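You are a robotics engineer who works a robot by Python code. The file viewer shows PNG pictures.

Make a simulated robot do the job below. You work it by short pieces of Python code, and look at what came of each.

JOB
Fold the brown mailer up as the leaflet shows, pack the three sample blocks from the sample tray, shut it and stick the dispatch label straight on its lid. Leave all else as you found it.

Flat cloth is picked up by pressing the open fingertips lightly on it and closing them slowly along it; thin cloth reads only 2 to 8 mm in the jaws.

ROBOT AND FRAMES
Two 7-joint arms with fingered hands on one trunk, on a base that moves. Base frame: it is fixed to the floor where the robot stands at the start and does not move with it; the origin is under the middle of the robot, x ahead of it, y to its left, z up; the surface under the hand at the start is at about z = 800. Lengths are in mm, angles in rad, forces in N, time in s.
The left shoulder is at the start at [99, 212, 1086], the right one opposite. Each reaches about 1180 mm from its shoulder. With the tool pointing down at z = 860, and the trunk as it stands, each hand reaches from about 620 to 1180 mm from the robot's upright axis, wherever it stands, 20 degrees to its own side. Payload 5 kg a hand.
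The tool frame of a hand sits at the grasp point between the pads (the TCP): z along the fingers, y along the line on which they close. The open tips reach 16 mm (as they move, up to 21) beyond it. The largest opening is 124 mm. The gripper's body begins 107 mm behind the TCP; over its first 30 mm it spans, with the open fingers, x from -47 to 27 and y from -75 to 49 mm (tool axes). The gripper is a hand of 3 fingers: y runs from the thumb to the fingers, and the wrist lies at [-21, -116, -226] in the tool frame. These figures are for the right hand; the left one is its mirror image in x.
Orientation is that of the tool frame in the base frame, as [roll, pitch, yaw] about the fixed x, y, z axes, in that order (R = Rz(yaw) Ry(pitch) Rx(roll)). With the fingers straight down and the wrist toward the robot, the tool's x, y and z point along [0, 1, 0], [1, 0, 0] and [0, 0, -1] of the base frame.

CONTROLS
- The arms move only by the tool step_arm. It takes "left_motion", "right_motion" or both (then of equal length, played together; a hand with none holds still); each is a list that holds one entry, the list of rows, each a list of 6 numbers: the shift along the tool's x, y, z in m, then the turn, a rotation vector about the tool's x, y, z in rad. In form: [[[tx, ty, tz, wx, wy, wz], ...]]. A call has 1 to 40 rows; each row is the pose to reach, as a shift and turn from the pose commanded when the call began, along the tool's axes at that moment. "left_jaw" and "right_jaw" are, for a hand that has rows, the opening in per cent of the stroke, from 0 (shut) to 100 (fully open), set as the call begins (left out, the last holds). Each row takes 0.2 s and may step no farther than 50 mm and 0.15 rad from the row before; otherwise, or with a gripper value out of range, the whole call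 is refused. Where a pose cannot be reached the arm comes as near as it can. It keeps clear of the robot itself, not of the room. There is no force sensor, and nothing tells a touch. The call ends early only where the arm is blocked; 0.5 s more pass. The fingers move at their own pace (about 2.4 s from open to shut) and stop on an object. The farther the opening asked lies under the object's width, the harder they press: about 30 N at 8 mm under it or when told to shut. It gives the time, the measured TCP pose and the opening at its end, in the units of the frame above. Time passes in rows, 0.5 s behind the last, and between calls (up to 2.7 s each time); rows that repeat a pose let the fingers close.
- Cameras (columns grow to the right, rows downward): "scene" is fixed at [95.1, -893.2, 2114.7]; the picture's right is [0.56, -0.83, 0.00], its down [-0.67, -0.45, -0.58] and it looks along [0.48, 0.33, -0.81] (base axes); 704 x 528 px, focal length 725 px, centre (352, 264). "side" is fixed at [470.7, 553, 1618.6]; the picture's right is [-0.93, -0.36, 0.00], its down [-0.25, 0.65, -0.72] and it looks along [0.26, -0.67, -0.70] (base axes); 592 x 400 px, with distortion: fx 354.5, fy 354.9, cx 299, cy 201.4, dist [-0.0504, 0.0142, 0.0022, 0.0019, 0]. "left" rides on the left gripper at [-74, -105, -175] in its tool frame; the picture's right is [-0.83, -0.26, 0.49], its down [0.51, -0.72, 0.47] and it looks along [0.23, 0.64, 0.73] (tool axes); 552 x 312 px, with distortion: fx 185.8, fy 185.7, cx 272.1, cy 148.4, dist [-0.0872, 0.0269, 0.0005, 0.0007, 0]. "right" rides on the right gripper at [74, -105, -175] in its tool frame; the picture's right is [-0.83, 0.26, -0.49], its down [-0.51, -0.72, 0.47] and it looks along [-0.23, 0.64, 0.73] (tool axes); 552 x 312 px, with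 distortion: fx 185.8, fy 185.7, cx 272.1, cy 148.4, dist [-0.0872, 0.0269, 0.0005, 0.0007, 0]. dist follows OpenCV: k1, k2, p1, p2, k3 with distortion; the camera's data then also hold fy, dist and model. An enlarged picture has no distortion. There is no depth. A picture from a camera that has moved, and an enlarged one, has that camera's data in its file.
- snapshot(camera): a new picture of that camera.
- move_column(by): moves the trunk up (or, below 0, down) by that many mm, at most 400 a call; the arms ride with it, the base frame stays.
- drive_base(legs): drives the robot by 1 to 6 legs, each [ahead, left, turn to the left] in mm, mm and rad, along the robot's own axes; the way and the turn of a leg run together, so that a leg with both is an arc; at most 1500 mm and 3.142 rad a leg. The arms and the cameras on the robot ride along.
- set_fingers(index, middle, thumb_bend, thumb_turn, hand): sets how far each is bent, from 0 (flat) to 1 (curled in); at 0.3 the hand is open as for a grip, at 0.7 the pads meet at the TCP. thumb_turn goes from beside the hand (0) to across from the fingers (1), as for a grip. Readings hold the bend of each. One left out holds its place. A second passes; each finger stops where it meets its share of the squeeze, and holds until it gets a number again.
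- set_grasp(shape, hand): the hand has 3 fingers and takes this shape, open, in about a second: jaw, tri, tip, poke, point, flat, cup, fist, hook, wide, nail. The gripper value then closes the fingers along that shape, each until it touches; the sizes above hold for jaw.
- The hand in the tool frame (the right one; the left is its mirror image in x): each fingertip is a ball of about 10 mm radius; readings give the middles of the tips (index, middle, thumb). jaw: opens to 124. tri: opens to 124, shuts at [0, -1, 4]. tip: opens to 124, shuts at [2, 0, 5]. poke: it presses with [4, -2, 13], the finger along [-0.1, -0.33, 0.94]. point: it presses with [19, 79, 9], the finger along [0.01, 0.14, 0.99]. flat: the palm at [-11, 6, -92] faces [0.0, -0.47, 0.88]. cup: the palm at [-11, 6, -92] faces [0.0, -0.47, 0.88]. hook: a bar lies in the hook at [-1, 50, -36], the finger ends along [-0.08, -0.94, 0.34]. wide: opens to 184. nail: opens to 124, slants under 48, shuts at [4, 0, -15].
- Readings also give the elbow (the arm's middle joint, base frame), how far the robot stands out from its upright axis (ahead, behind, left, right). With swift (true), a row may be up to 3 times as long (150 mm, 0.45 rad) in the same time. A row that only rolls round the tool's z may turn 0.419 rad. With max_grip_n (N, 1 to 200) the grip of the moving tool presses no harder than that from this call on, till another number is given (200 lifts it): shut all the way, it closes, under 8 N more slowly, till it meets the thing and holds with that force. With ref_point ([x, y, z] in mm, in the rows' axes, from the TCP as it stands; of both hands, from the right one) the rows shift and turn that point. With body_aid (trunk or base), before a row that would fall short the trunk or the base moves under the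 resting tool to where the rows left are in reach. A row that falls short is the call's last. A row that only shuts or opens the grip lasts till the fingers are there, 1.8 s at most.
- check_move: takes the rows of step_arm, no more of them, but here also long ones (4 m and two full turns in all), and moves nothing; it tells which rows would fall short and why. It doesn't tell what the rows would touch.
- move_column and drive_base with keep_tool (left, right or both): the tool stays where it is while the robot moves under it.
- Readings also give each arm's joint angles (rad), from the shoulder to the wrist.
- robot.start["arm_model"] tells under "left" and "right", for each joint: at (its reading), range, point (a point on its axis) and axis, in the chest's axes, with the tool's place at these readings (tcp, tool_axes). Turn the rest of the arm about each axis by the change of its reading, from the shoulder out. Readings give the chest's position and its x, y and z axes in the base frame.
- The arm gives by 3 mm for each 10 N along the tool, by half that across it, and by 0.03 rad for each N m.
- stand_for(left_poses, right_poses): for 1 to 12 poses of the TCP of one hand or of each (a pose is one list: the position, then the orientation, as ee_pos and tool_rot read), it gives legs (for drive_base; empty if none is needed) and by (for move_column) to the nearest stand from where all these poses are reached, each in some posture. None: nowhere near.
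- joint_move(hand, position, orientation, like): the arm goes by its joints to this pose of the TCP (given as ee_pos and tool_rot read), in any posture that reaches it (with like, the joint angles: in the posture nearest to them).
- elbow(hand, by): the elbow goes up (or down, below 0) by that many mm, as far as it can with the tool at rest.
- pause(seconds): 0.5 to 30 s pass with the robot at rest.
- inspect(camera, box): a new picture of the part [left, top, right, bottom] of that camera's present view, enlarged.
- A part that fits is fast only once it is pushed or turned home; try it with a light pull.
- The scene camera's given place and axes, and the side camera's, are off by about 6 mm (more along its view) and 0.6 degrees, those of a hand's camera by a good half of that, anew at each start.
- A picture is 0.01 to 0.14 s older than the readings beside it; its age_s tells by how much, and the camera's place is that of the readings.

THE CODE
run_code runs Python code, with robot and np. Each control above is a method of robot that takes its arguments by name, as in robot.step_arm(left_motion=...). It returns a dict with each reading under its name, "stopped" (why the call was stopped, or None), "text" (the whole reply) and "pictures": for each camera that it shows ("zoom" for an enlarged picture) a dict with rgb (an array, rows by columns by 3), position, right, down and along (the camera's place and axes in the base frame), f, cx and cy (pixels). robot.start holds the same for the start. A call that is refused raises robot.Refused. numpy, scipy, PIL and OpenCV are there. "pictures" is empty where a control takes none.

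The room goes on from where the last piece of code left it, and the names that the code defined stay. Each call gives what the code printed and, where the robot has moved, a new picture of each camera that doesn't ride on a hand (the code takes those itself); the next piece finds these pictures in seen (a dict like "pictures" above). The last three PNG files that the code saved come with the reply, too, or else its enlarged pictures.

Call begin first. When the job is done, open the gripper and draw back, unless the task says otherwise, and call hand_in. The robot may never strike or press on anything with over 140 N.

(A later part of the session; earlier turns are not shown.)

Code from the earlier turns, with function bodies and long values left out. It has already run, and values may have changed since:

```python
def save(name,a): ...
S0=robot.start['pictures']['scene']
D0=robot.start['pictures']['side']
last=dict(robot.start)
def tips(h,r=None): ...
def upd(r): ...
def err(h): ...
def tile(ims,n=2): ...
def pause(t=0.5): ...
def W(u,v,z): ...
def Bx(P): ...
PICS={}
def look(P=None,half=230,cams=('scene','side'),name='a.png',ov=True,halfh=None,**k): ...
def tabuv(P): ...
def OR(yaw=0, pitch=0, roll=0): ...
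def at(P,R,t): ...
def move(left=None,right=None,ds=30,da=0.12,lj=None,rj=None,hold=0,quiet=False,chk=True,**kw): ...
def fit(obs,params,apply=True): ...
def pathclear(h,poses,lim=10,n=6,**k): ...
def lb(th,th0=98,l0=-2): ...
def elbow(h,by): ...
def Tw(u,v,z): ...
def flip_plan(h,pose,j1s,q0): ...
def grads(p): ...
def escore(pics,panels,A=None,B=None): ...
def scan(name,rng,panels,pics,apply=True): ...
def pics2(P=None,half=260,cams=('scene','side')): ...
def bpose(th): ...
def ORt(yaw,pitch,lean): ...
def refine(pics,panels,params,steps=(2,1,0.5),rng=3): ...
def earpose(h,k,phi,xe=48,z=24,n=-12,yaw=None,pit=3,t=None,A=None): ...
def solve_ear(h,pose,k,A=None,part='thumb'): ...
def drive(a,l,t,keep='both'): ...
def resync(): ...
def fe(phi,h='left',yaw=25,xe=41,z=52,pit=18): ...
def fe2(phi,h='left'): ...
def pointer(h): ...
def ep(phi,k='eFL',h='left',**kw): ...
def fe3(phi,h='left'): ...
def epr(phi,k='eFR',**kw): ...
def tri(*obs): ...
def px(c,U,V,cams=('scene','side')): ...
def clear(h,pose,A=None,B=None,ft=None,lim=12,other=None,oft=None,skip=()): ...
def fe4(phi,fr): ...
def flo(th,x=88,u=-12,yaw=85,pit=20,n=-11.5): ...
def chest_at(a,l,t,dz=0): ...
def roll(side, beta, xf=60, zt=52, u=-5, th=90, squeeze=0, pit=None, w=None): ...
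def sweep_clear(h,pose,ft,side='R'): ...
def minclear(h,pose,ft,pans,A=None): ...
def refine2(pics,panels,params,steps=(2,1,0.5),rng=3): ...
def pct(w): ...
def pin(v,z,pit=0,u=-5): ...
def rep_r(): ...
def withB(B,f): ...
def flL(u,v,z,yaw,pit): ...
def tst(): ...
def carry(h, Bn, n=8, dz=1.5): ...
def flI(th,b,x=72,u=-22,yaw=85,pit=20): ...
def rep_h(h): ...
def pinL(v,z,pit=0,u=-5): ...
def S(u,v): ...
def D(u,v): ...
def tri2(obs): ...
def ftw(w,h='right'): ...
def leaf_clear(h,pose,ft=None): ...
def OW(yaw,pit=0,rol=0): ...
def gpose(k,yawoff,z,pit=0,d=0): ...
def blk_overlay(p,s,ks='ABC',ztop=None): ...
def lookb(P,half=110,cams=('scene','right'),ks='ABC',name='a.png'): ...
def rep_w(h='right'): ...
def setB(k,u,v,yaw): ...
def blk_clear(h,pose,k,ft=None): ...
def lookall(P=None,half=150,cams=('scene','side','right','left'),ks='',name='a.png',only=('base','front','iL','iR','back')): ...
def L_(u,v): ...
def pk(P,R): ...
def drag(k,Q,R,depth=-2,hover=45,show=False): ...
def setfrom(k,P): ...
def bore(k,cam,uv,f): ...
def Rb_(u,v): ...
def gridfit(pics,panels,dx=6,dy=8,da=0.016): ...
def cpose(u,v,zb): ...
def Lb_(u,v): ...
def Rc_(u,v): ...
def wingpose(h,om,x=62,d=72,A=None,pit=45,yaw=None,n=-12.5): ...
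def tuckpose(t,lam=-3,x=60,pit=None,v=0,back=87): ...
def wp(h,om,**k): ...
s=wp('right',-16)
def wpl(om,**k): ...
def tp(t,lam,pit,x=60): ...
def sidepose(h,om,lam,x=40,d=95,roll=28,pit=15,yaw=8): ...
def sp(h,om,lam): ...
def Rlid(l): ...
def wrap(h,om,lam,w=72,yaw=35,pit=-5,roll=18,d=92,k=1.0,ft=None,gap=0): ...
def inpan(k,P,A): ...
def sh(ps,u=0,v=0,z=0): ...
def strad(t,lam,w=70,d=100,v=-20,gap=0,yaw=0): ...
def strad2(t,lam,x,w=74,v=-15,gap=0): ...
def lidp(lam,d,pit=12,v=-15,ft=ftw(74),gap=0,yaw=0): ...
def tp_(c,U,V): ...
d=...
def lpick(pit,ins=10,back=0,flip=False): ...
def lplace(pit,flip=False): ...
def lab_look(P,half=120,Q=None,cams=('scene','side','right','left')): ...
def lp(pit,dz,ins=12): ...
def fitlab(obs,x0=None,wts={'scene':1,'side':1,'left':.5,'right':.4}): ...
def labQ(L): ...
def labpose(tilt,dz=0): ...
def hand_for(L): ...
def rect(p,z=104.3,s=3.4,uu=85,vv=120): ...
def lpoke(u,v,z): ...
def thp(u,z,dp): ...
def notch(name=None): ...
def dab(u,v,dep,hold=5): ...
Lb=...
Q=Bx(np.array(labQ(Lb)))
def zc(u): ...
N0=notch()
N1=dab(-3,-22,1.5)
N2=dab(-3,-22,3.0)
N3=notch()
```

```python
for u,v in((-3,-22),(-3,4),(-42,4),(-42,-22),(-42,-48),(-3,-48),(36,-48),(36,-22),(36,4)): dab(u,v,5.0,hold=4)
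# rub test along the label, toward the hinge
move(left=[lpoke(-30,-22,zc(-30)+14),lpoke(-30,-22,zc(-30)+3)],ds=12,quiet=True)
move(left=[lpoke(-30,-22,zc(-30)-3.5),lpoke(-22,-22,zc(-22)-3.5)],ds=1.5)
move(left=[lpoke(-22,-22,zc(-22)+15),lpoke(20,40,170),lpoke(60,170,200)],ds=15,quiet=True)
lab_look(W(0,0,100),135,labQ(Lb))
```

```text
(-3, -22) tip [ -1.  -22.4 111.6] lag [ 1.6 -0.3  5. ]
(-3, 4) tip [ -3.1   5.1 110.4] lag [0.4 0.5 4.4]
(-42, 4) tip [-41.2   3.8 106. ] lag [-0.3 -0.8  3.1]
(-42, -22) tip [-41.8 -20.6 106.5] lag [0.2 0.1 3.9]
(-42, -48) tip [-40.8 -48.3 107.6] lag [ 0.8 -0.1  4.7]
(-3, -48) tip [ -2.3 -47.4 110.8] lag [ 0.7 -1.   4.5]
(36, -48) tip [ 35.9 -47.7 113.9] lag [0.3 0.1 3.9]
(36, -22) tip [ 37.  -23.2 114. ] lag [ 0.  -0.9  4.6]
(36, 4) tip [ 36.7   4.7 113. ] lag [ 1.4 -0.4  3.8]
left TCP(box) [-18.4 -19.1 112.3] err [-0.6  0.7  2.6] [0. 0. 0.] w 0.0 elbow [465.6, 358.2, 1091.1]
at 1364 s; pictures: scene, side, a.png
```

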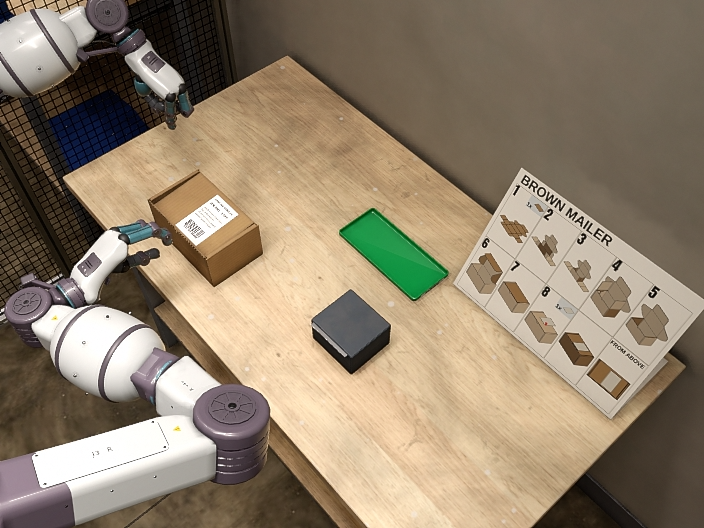

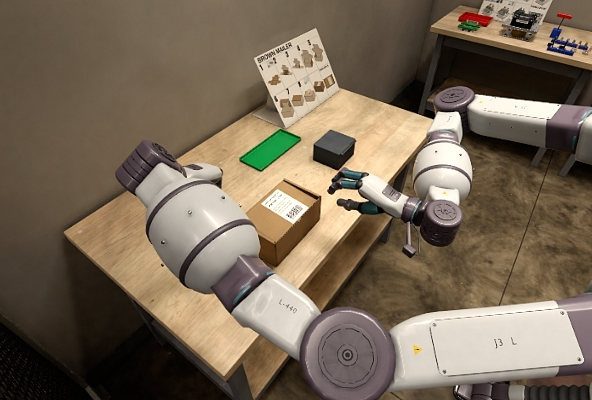

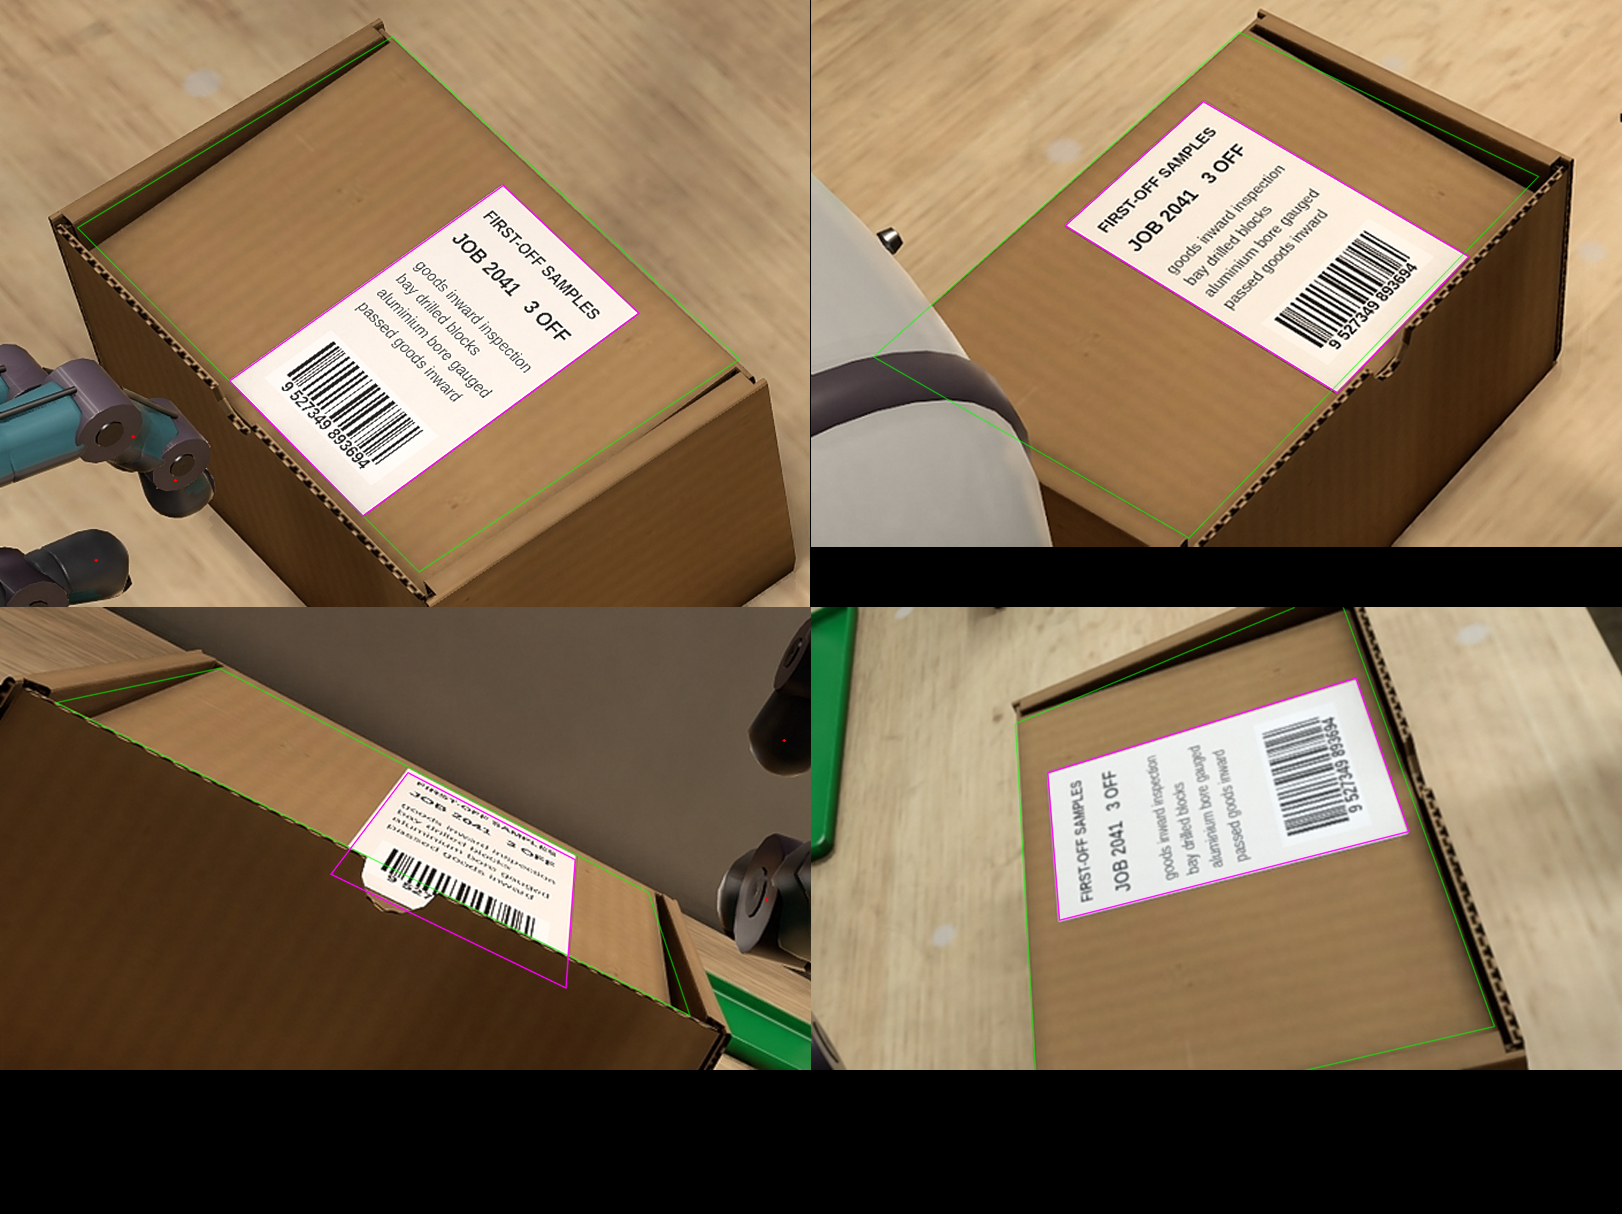

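```python
move(right=[(W(-130,-60,215),OR(0,30,0)),(W(-75,-30,200),OR(0,0,0))],ds=25,quiet=True)
upd(robot.set_grasp(shape='flat',hand='right')); pause(2.5)
print(last['right_fingertips'],last['right_bend'],Bx(tips('right')).round(1))
look(P=W(-20,-30,200),half=200,only=('lid',))
```

```text
[[16.2, 118.5, -29.8], [-15.6, 131.0, -23.2], [52.4, 68.8, -58.7]] [0.0, 0.0, 0.32, 0.0] [[ 43.8 -14.7 229.9]
 [ 56.2 -46.5 223.3]
 [ -5.8  21.6 258.8]]
at 1370 s; pictures: scene, side, a.png
```

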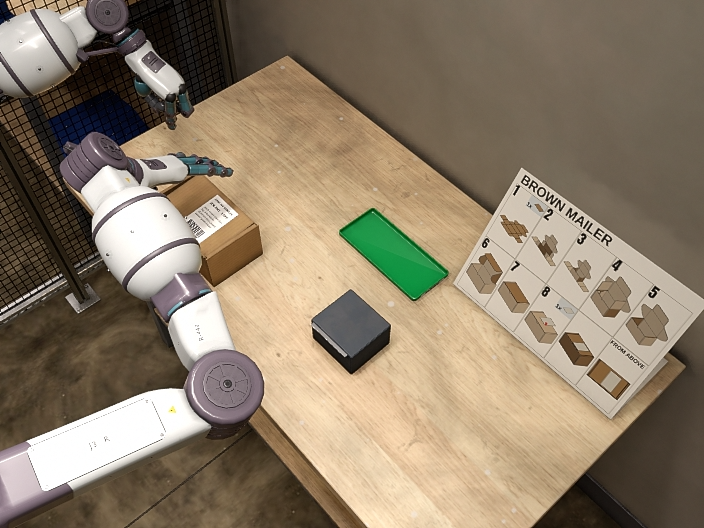

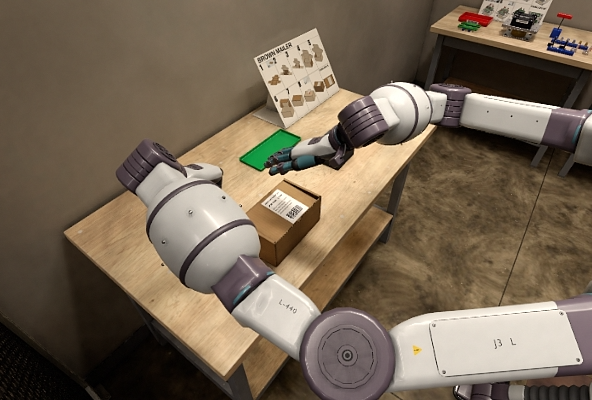

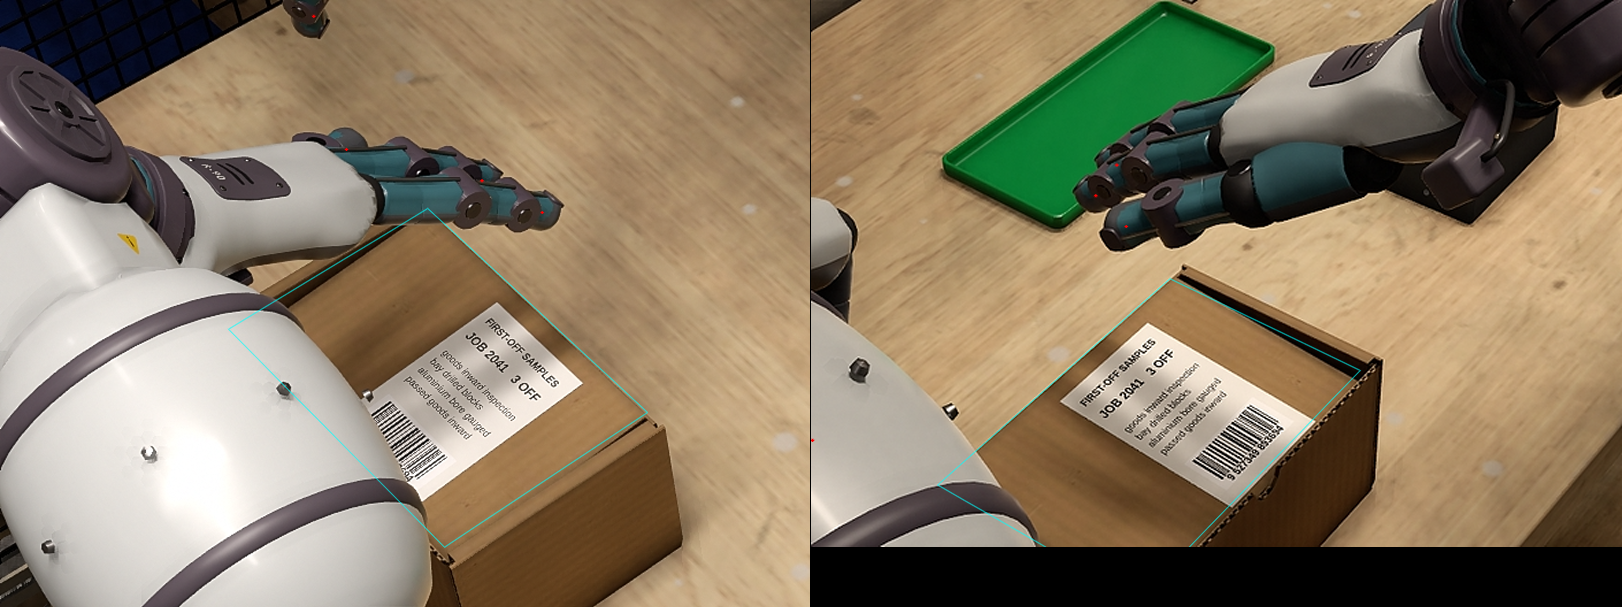

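```python
ftF=np.array(last['right_fingertips'][1])
def fl(u,z,v=-5): return at(W(u,v,z),OR(0,0,0),ftF)
def st(): print('tip',Bx(tips('right')[1]).round(1),'lag',err('right')[0].round(1),last['right_fingertips'][1])
move(right=[fl(62,150),fl(62,118)],ds=12,quiet=True); st()
move(right=[fl(62,108)],ds=2,quiet=True); st()
move(right=[fl(69,108)],ds=1.2,quiet=True); st()
lab_look(W(0,0,100),135,labQ(Lb))
```

```text
tip [ 62.8  -5.7 117.7] lag [ 0.8 -0.5 -0.4] [-15.6, 131.0, -23.2]
tip [ 63.5  -6.1 113.5] lag [ 0.7 -0.1  1.8] [-16.2, 132.2, -25.3]
tip [ 67.8  -5.4 110.9] lag [-1.2 -0.3  0.1] [-14.7, 131.4, -24.2]
at 1375 s; pictures: scene, side, a.png
```

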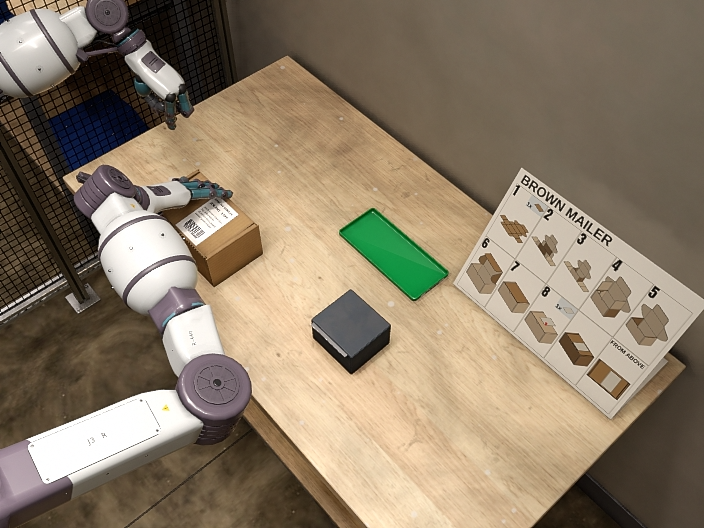

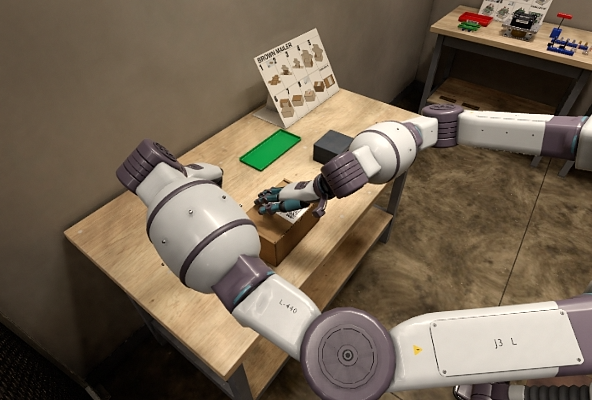

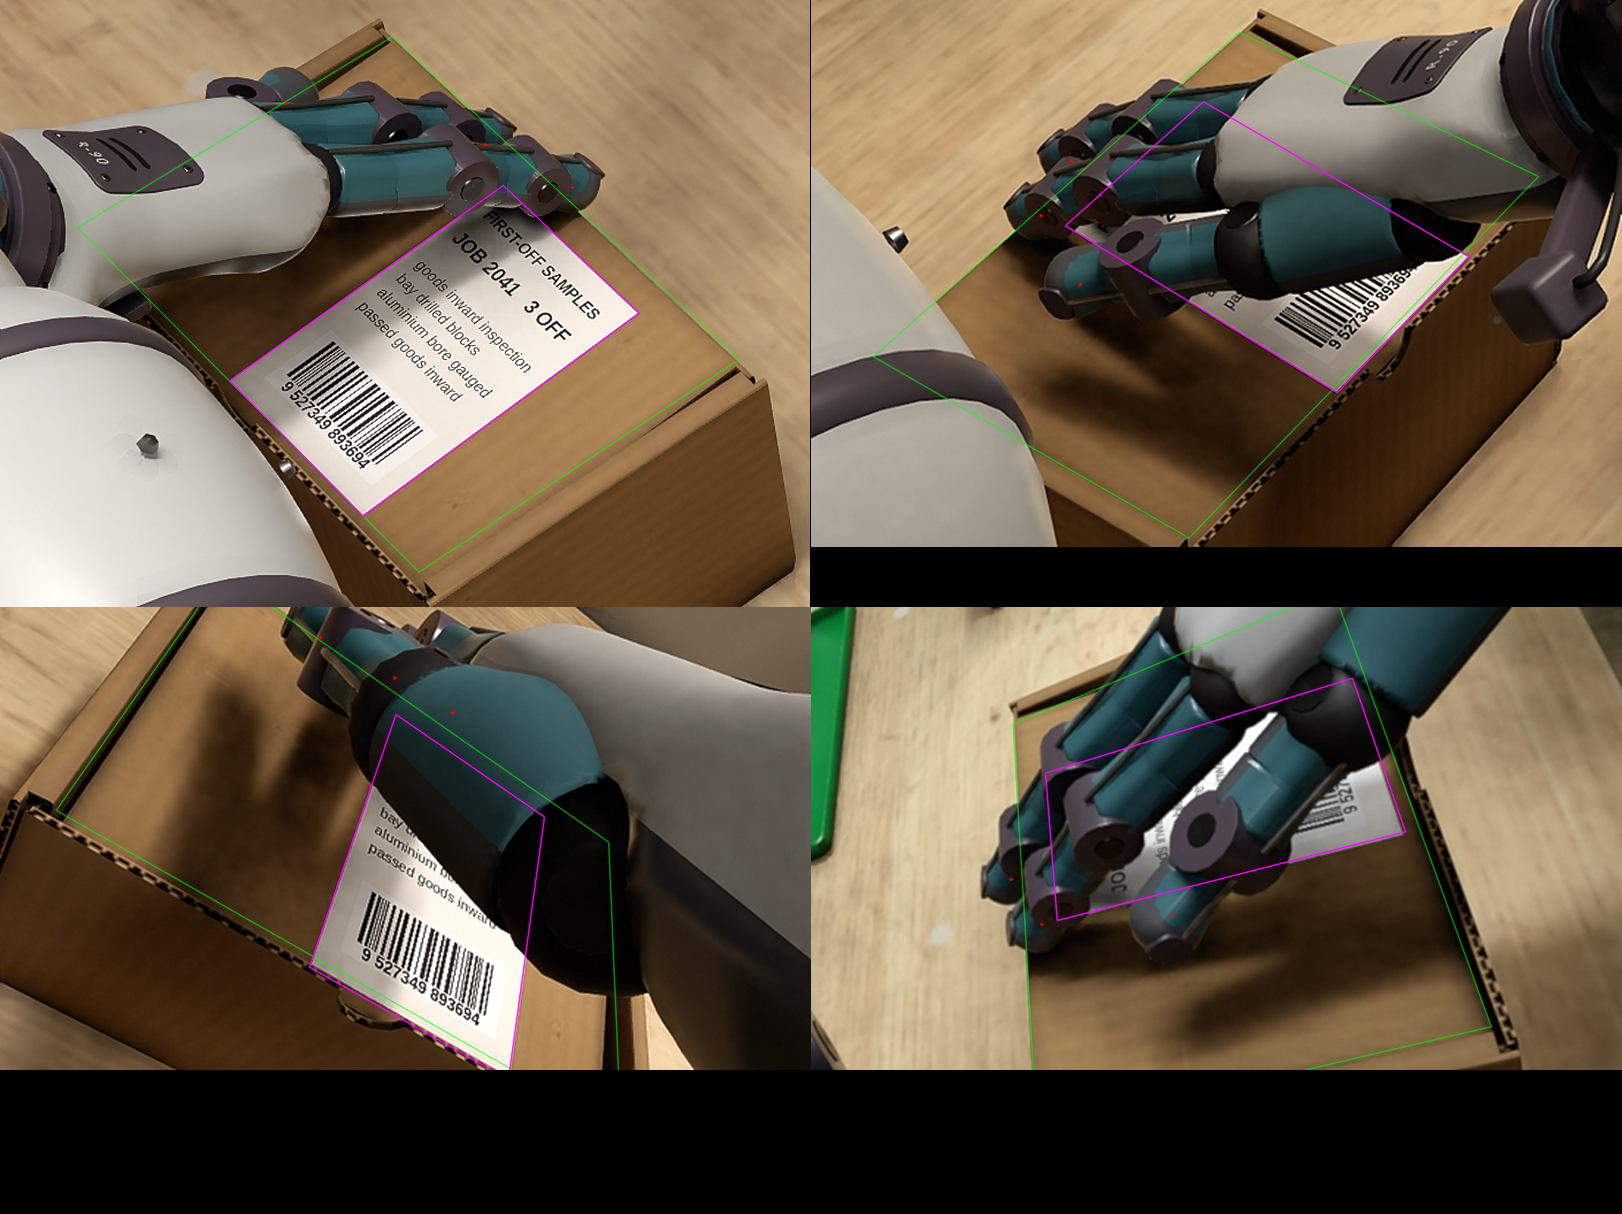

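```python
move(right=[fl(68,125),fl(55,230)],ds=12,quiet=True)
upd(robot.set_grasp(shape='jaw',hand='right')); upd(robot.set_grasp(shape='jaw',hand='left')); pause(2.5)
move(right=[(W(-110,-120,290),OR(0,10,0)),(W(-170,-260,300),OR(0,20,0))],left=[(W(0,200,280),OR(-45,10,0)),(W(-130,230,300),OR(-25,20,0))],lj=100,rj=100,ds=25,max_grip_n=200)
print(tabuv(np.array([last['left_elbow']])))
lab_look(W(0,0,70),170,labQ(Lb))
```

```text
left TCP(box) [-129.8  231.1  298.9] err [ 0.5  1.  -1.1] [-0. -0.  0.] w 116.4 elbow [239.0, 594.8, 1181.1]
right TCP(box) [-168.9 -259.9  300.4] err [ 1.1 -0.1  0.4] [ 0.  0. -0.] w 116.4 elbow [229.5, -668.5, 1140.6]
[[-672.58  446.51]]
at 1386 s; pictures: scene, side, a.png
```

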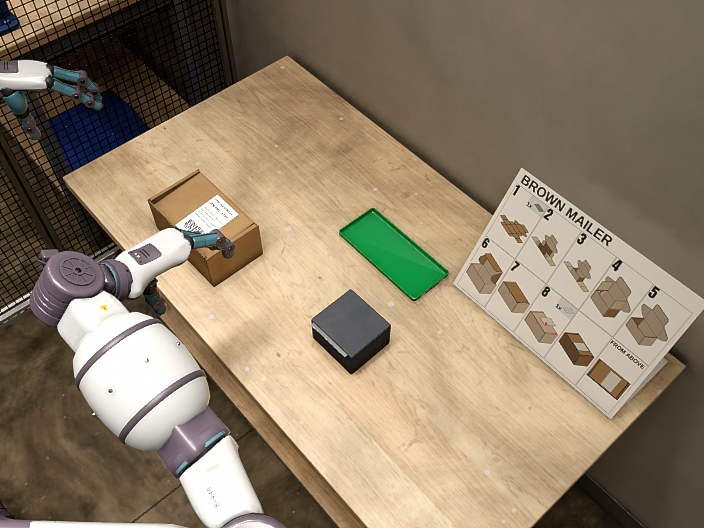

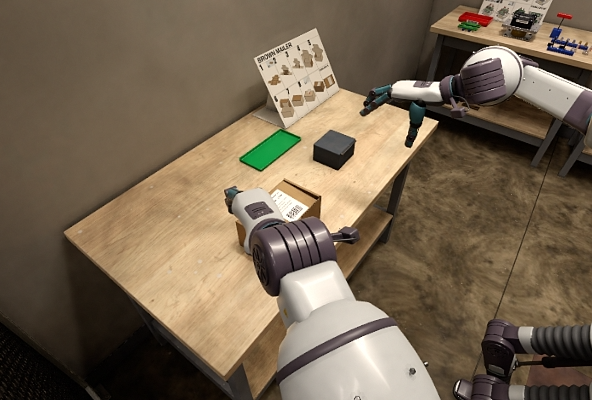

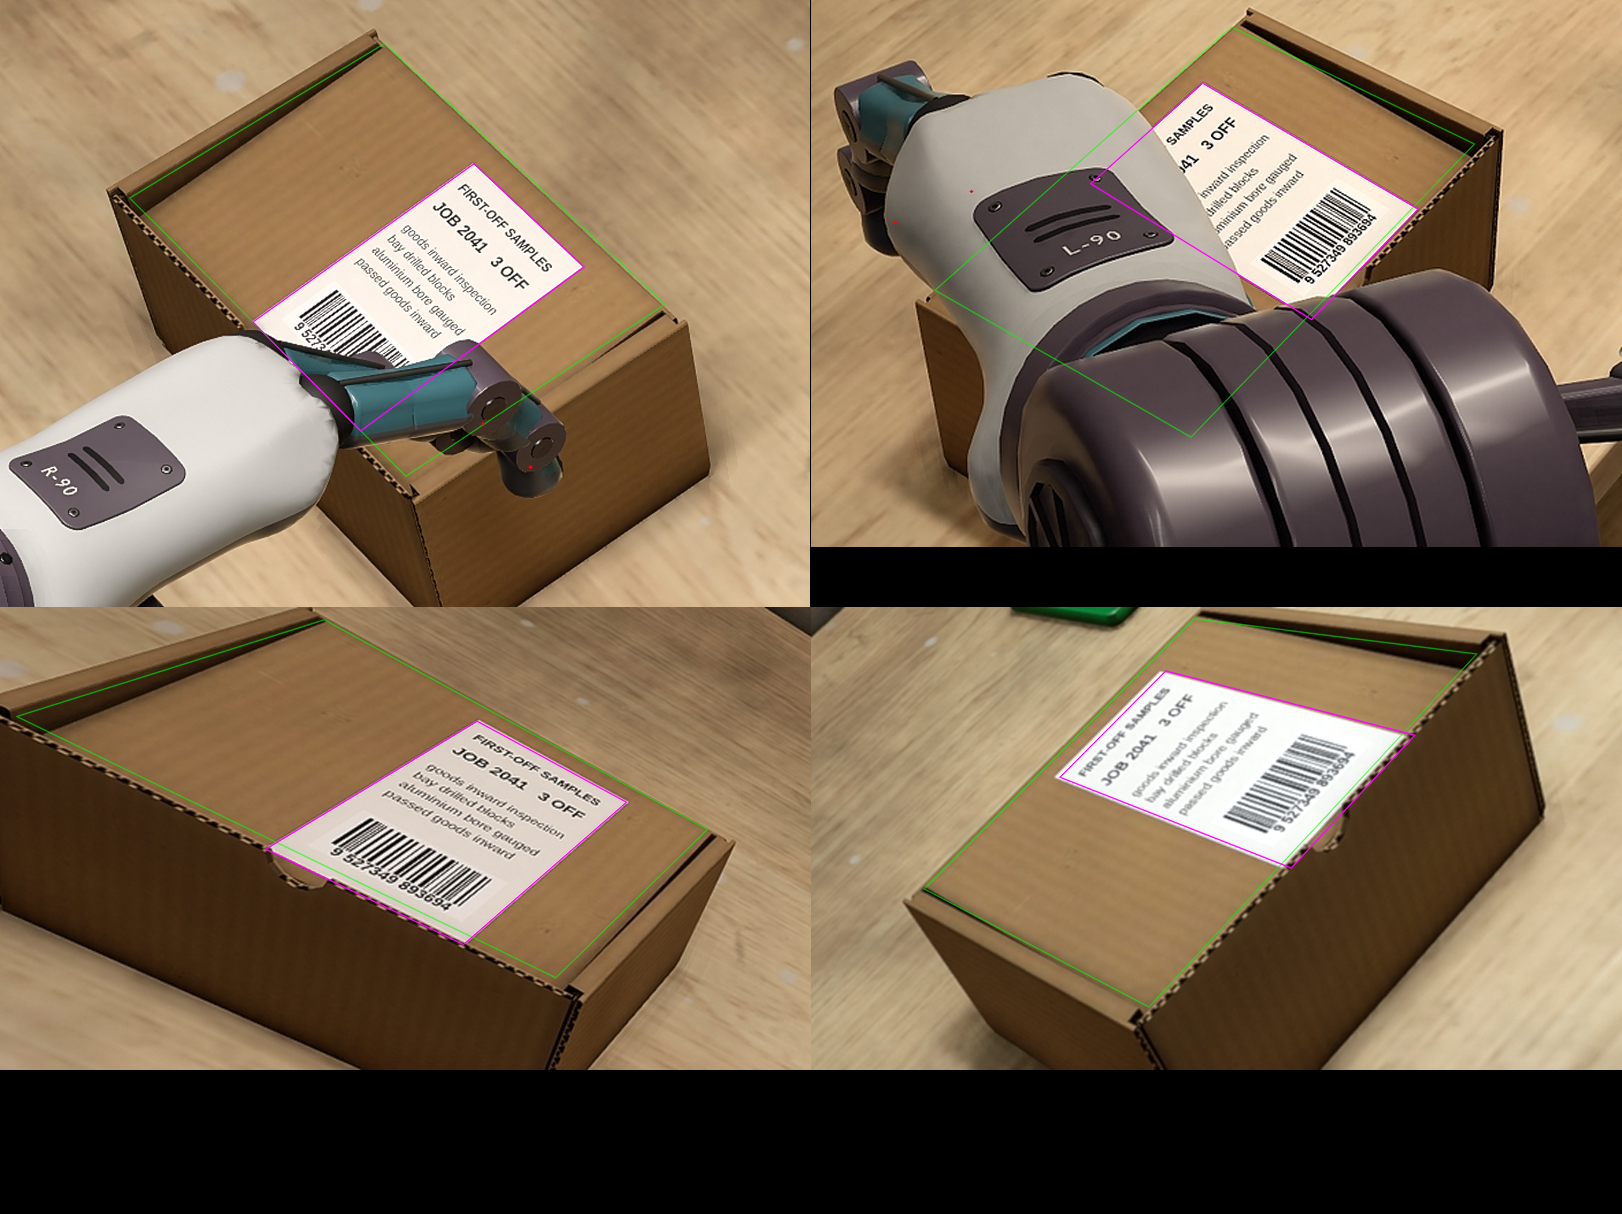

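```python
move(right=[(W(-230,-330,260),OR(0,25,0))],ds=25,quiet=True)
pause(10)
s=robot.snapshot(camera='scene')['pictures']['scene']['rgb']; d=robot.snapshot(camera='side')['pictures']['side']['rgb']
save('b.png',tile([S0['rgb'],s,D0['rgb'],d]))
lab_look(W(0,0,70),170,labQ(Lb),cams=('scene','right'))
```

```text
Traceback (most recent call last):
  File "code227", line 1, in <module>
    move(right=[(W(-230,-330,260),OR(0,25,0))],ds=25,quiet=True)
    ~~~~^^^^^^^^^^^^^^^^^^^^^^^^^^^^^^^^^^^^^^^^^^^^^^^^^^^^^^^^
  File "code22", line 19, in move
    if 'every row is in reach' not in t.split('\n')[0] or 'fall short' in t: raise Short(f'of {len(idx)}: '+t[:500])
                                                                             ^^^^^^^^^^^^^^^^^^^^^^^^^^^^^^^^^^^^^^^
Short: of 5: right hand would fall short: row 2, 3, 4, 5 (row 2: joint 4 at its end (1 is at the shoulder); short by 7.0 mm and 0.0 rad; the last pose is in reach with the trunk moved by 150.0 mm; with body_aid the robot looks for a place from which the rows are in reach)
right fingertips at the last pose, as now bent (base frame): [[530.0, -350.0, 1087.0], [526.0, -373.0, 1087.0], [402.0, -325.0, 1029.0]]
at 1388 s; pictures: scene, side
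```

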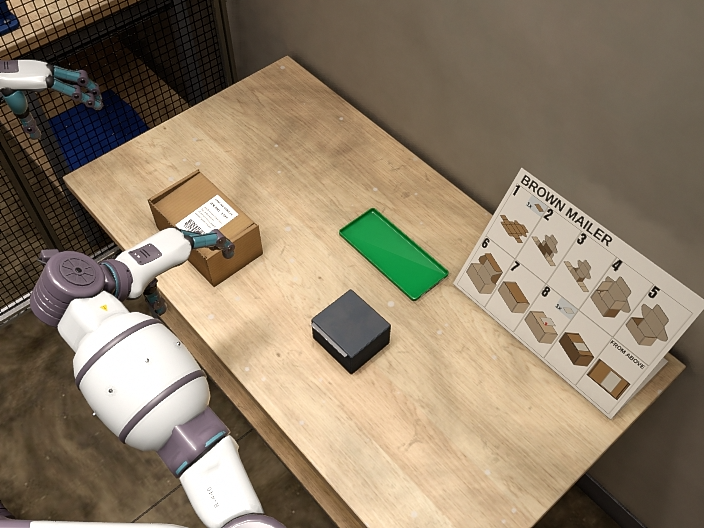

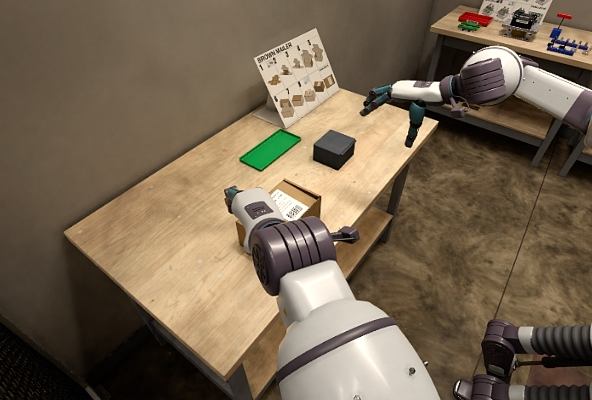

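```python
move(right=[(W(-150,-350,290),OR(0,20,0))],ds=25,quiet=True)
pause(10)
s=robot.snapshot(camera='scene')['pictures']['scene']['rgb']; d=robot.snapshot(camera='side')['pictures']['side']['rgb']
save('b.png',tile([S0['rgb'],s,D0['rgb'],d]))
lab_look(W(0,0,70),170,labQ(Lb),cams=('scene','right'))
print(last['left_grip_width'],last['right_grip_width'])
```

```text
116.4 116.4
at 1402 s; pictures: scene, side, b.png, a.png
```

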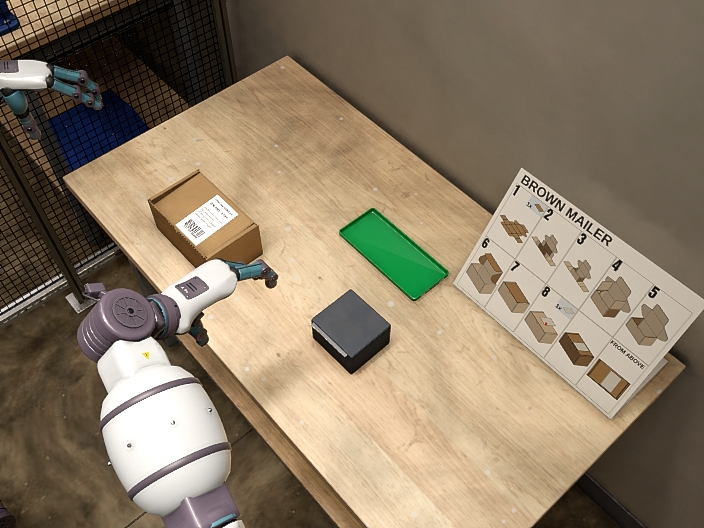

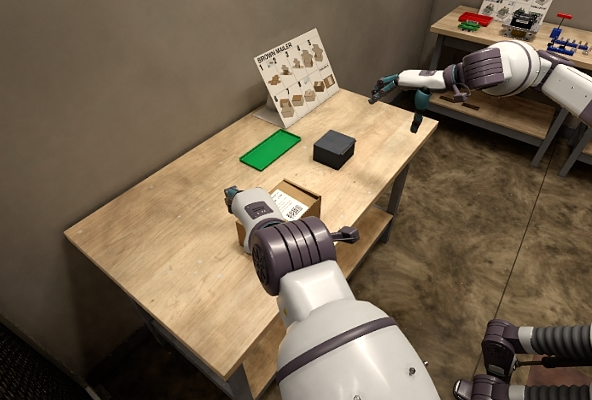

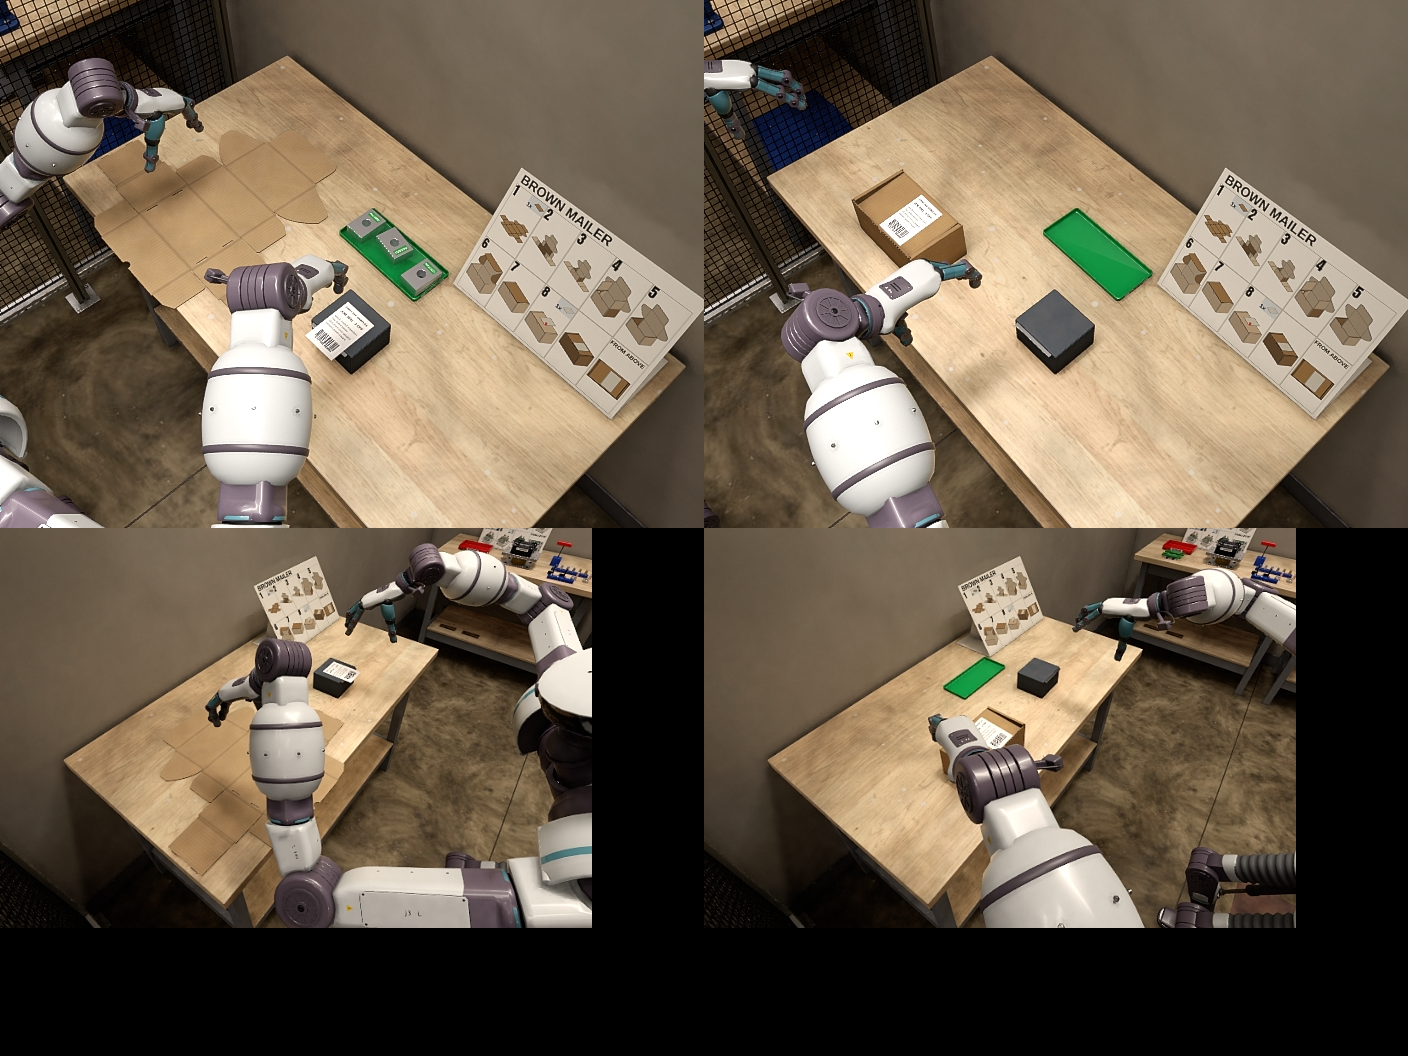

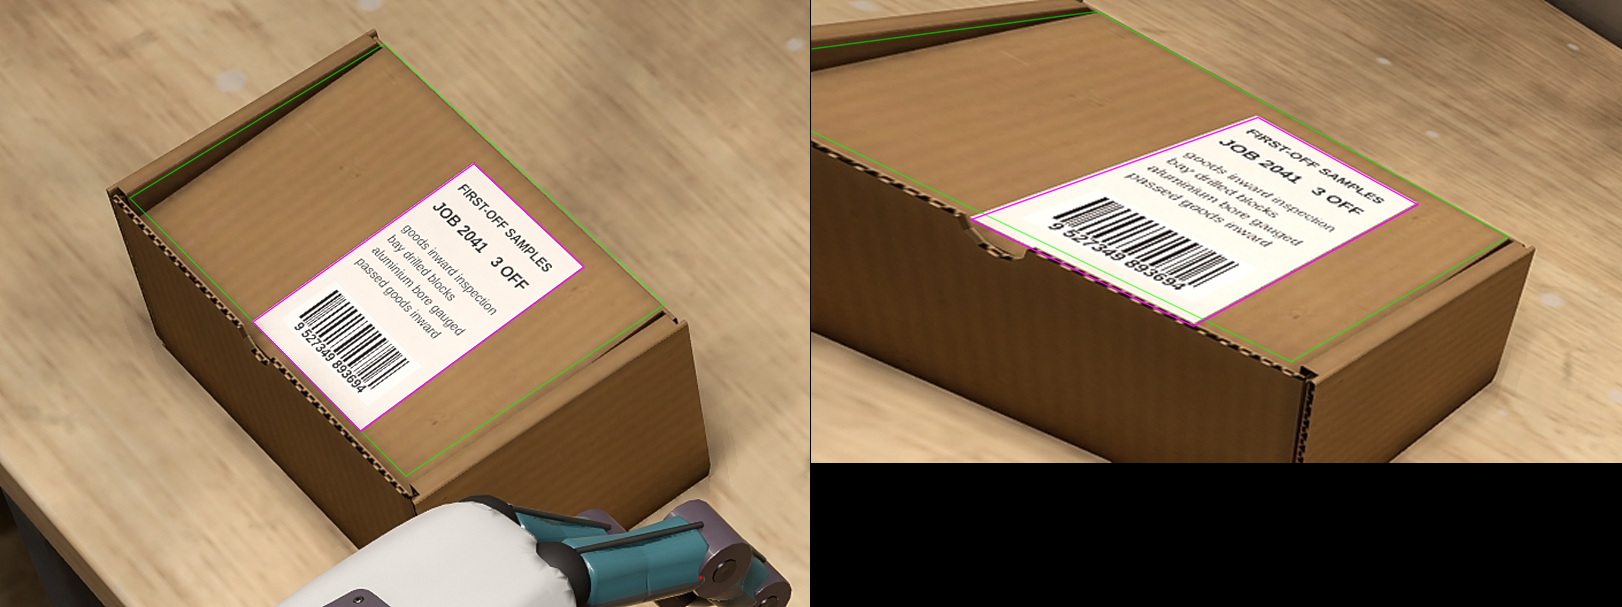

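Request:
hand_in()

```text
Handed in.
```

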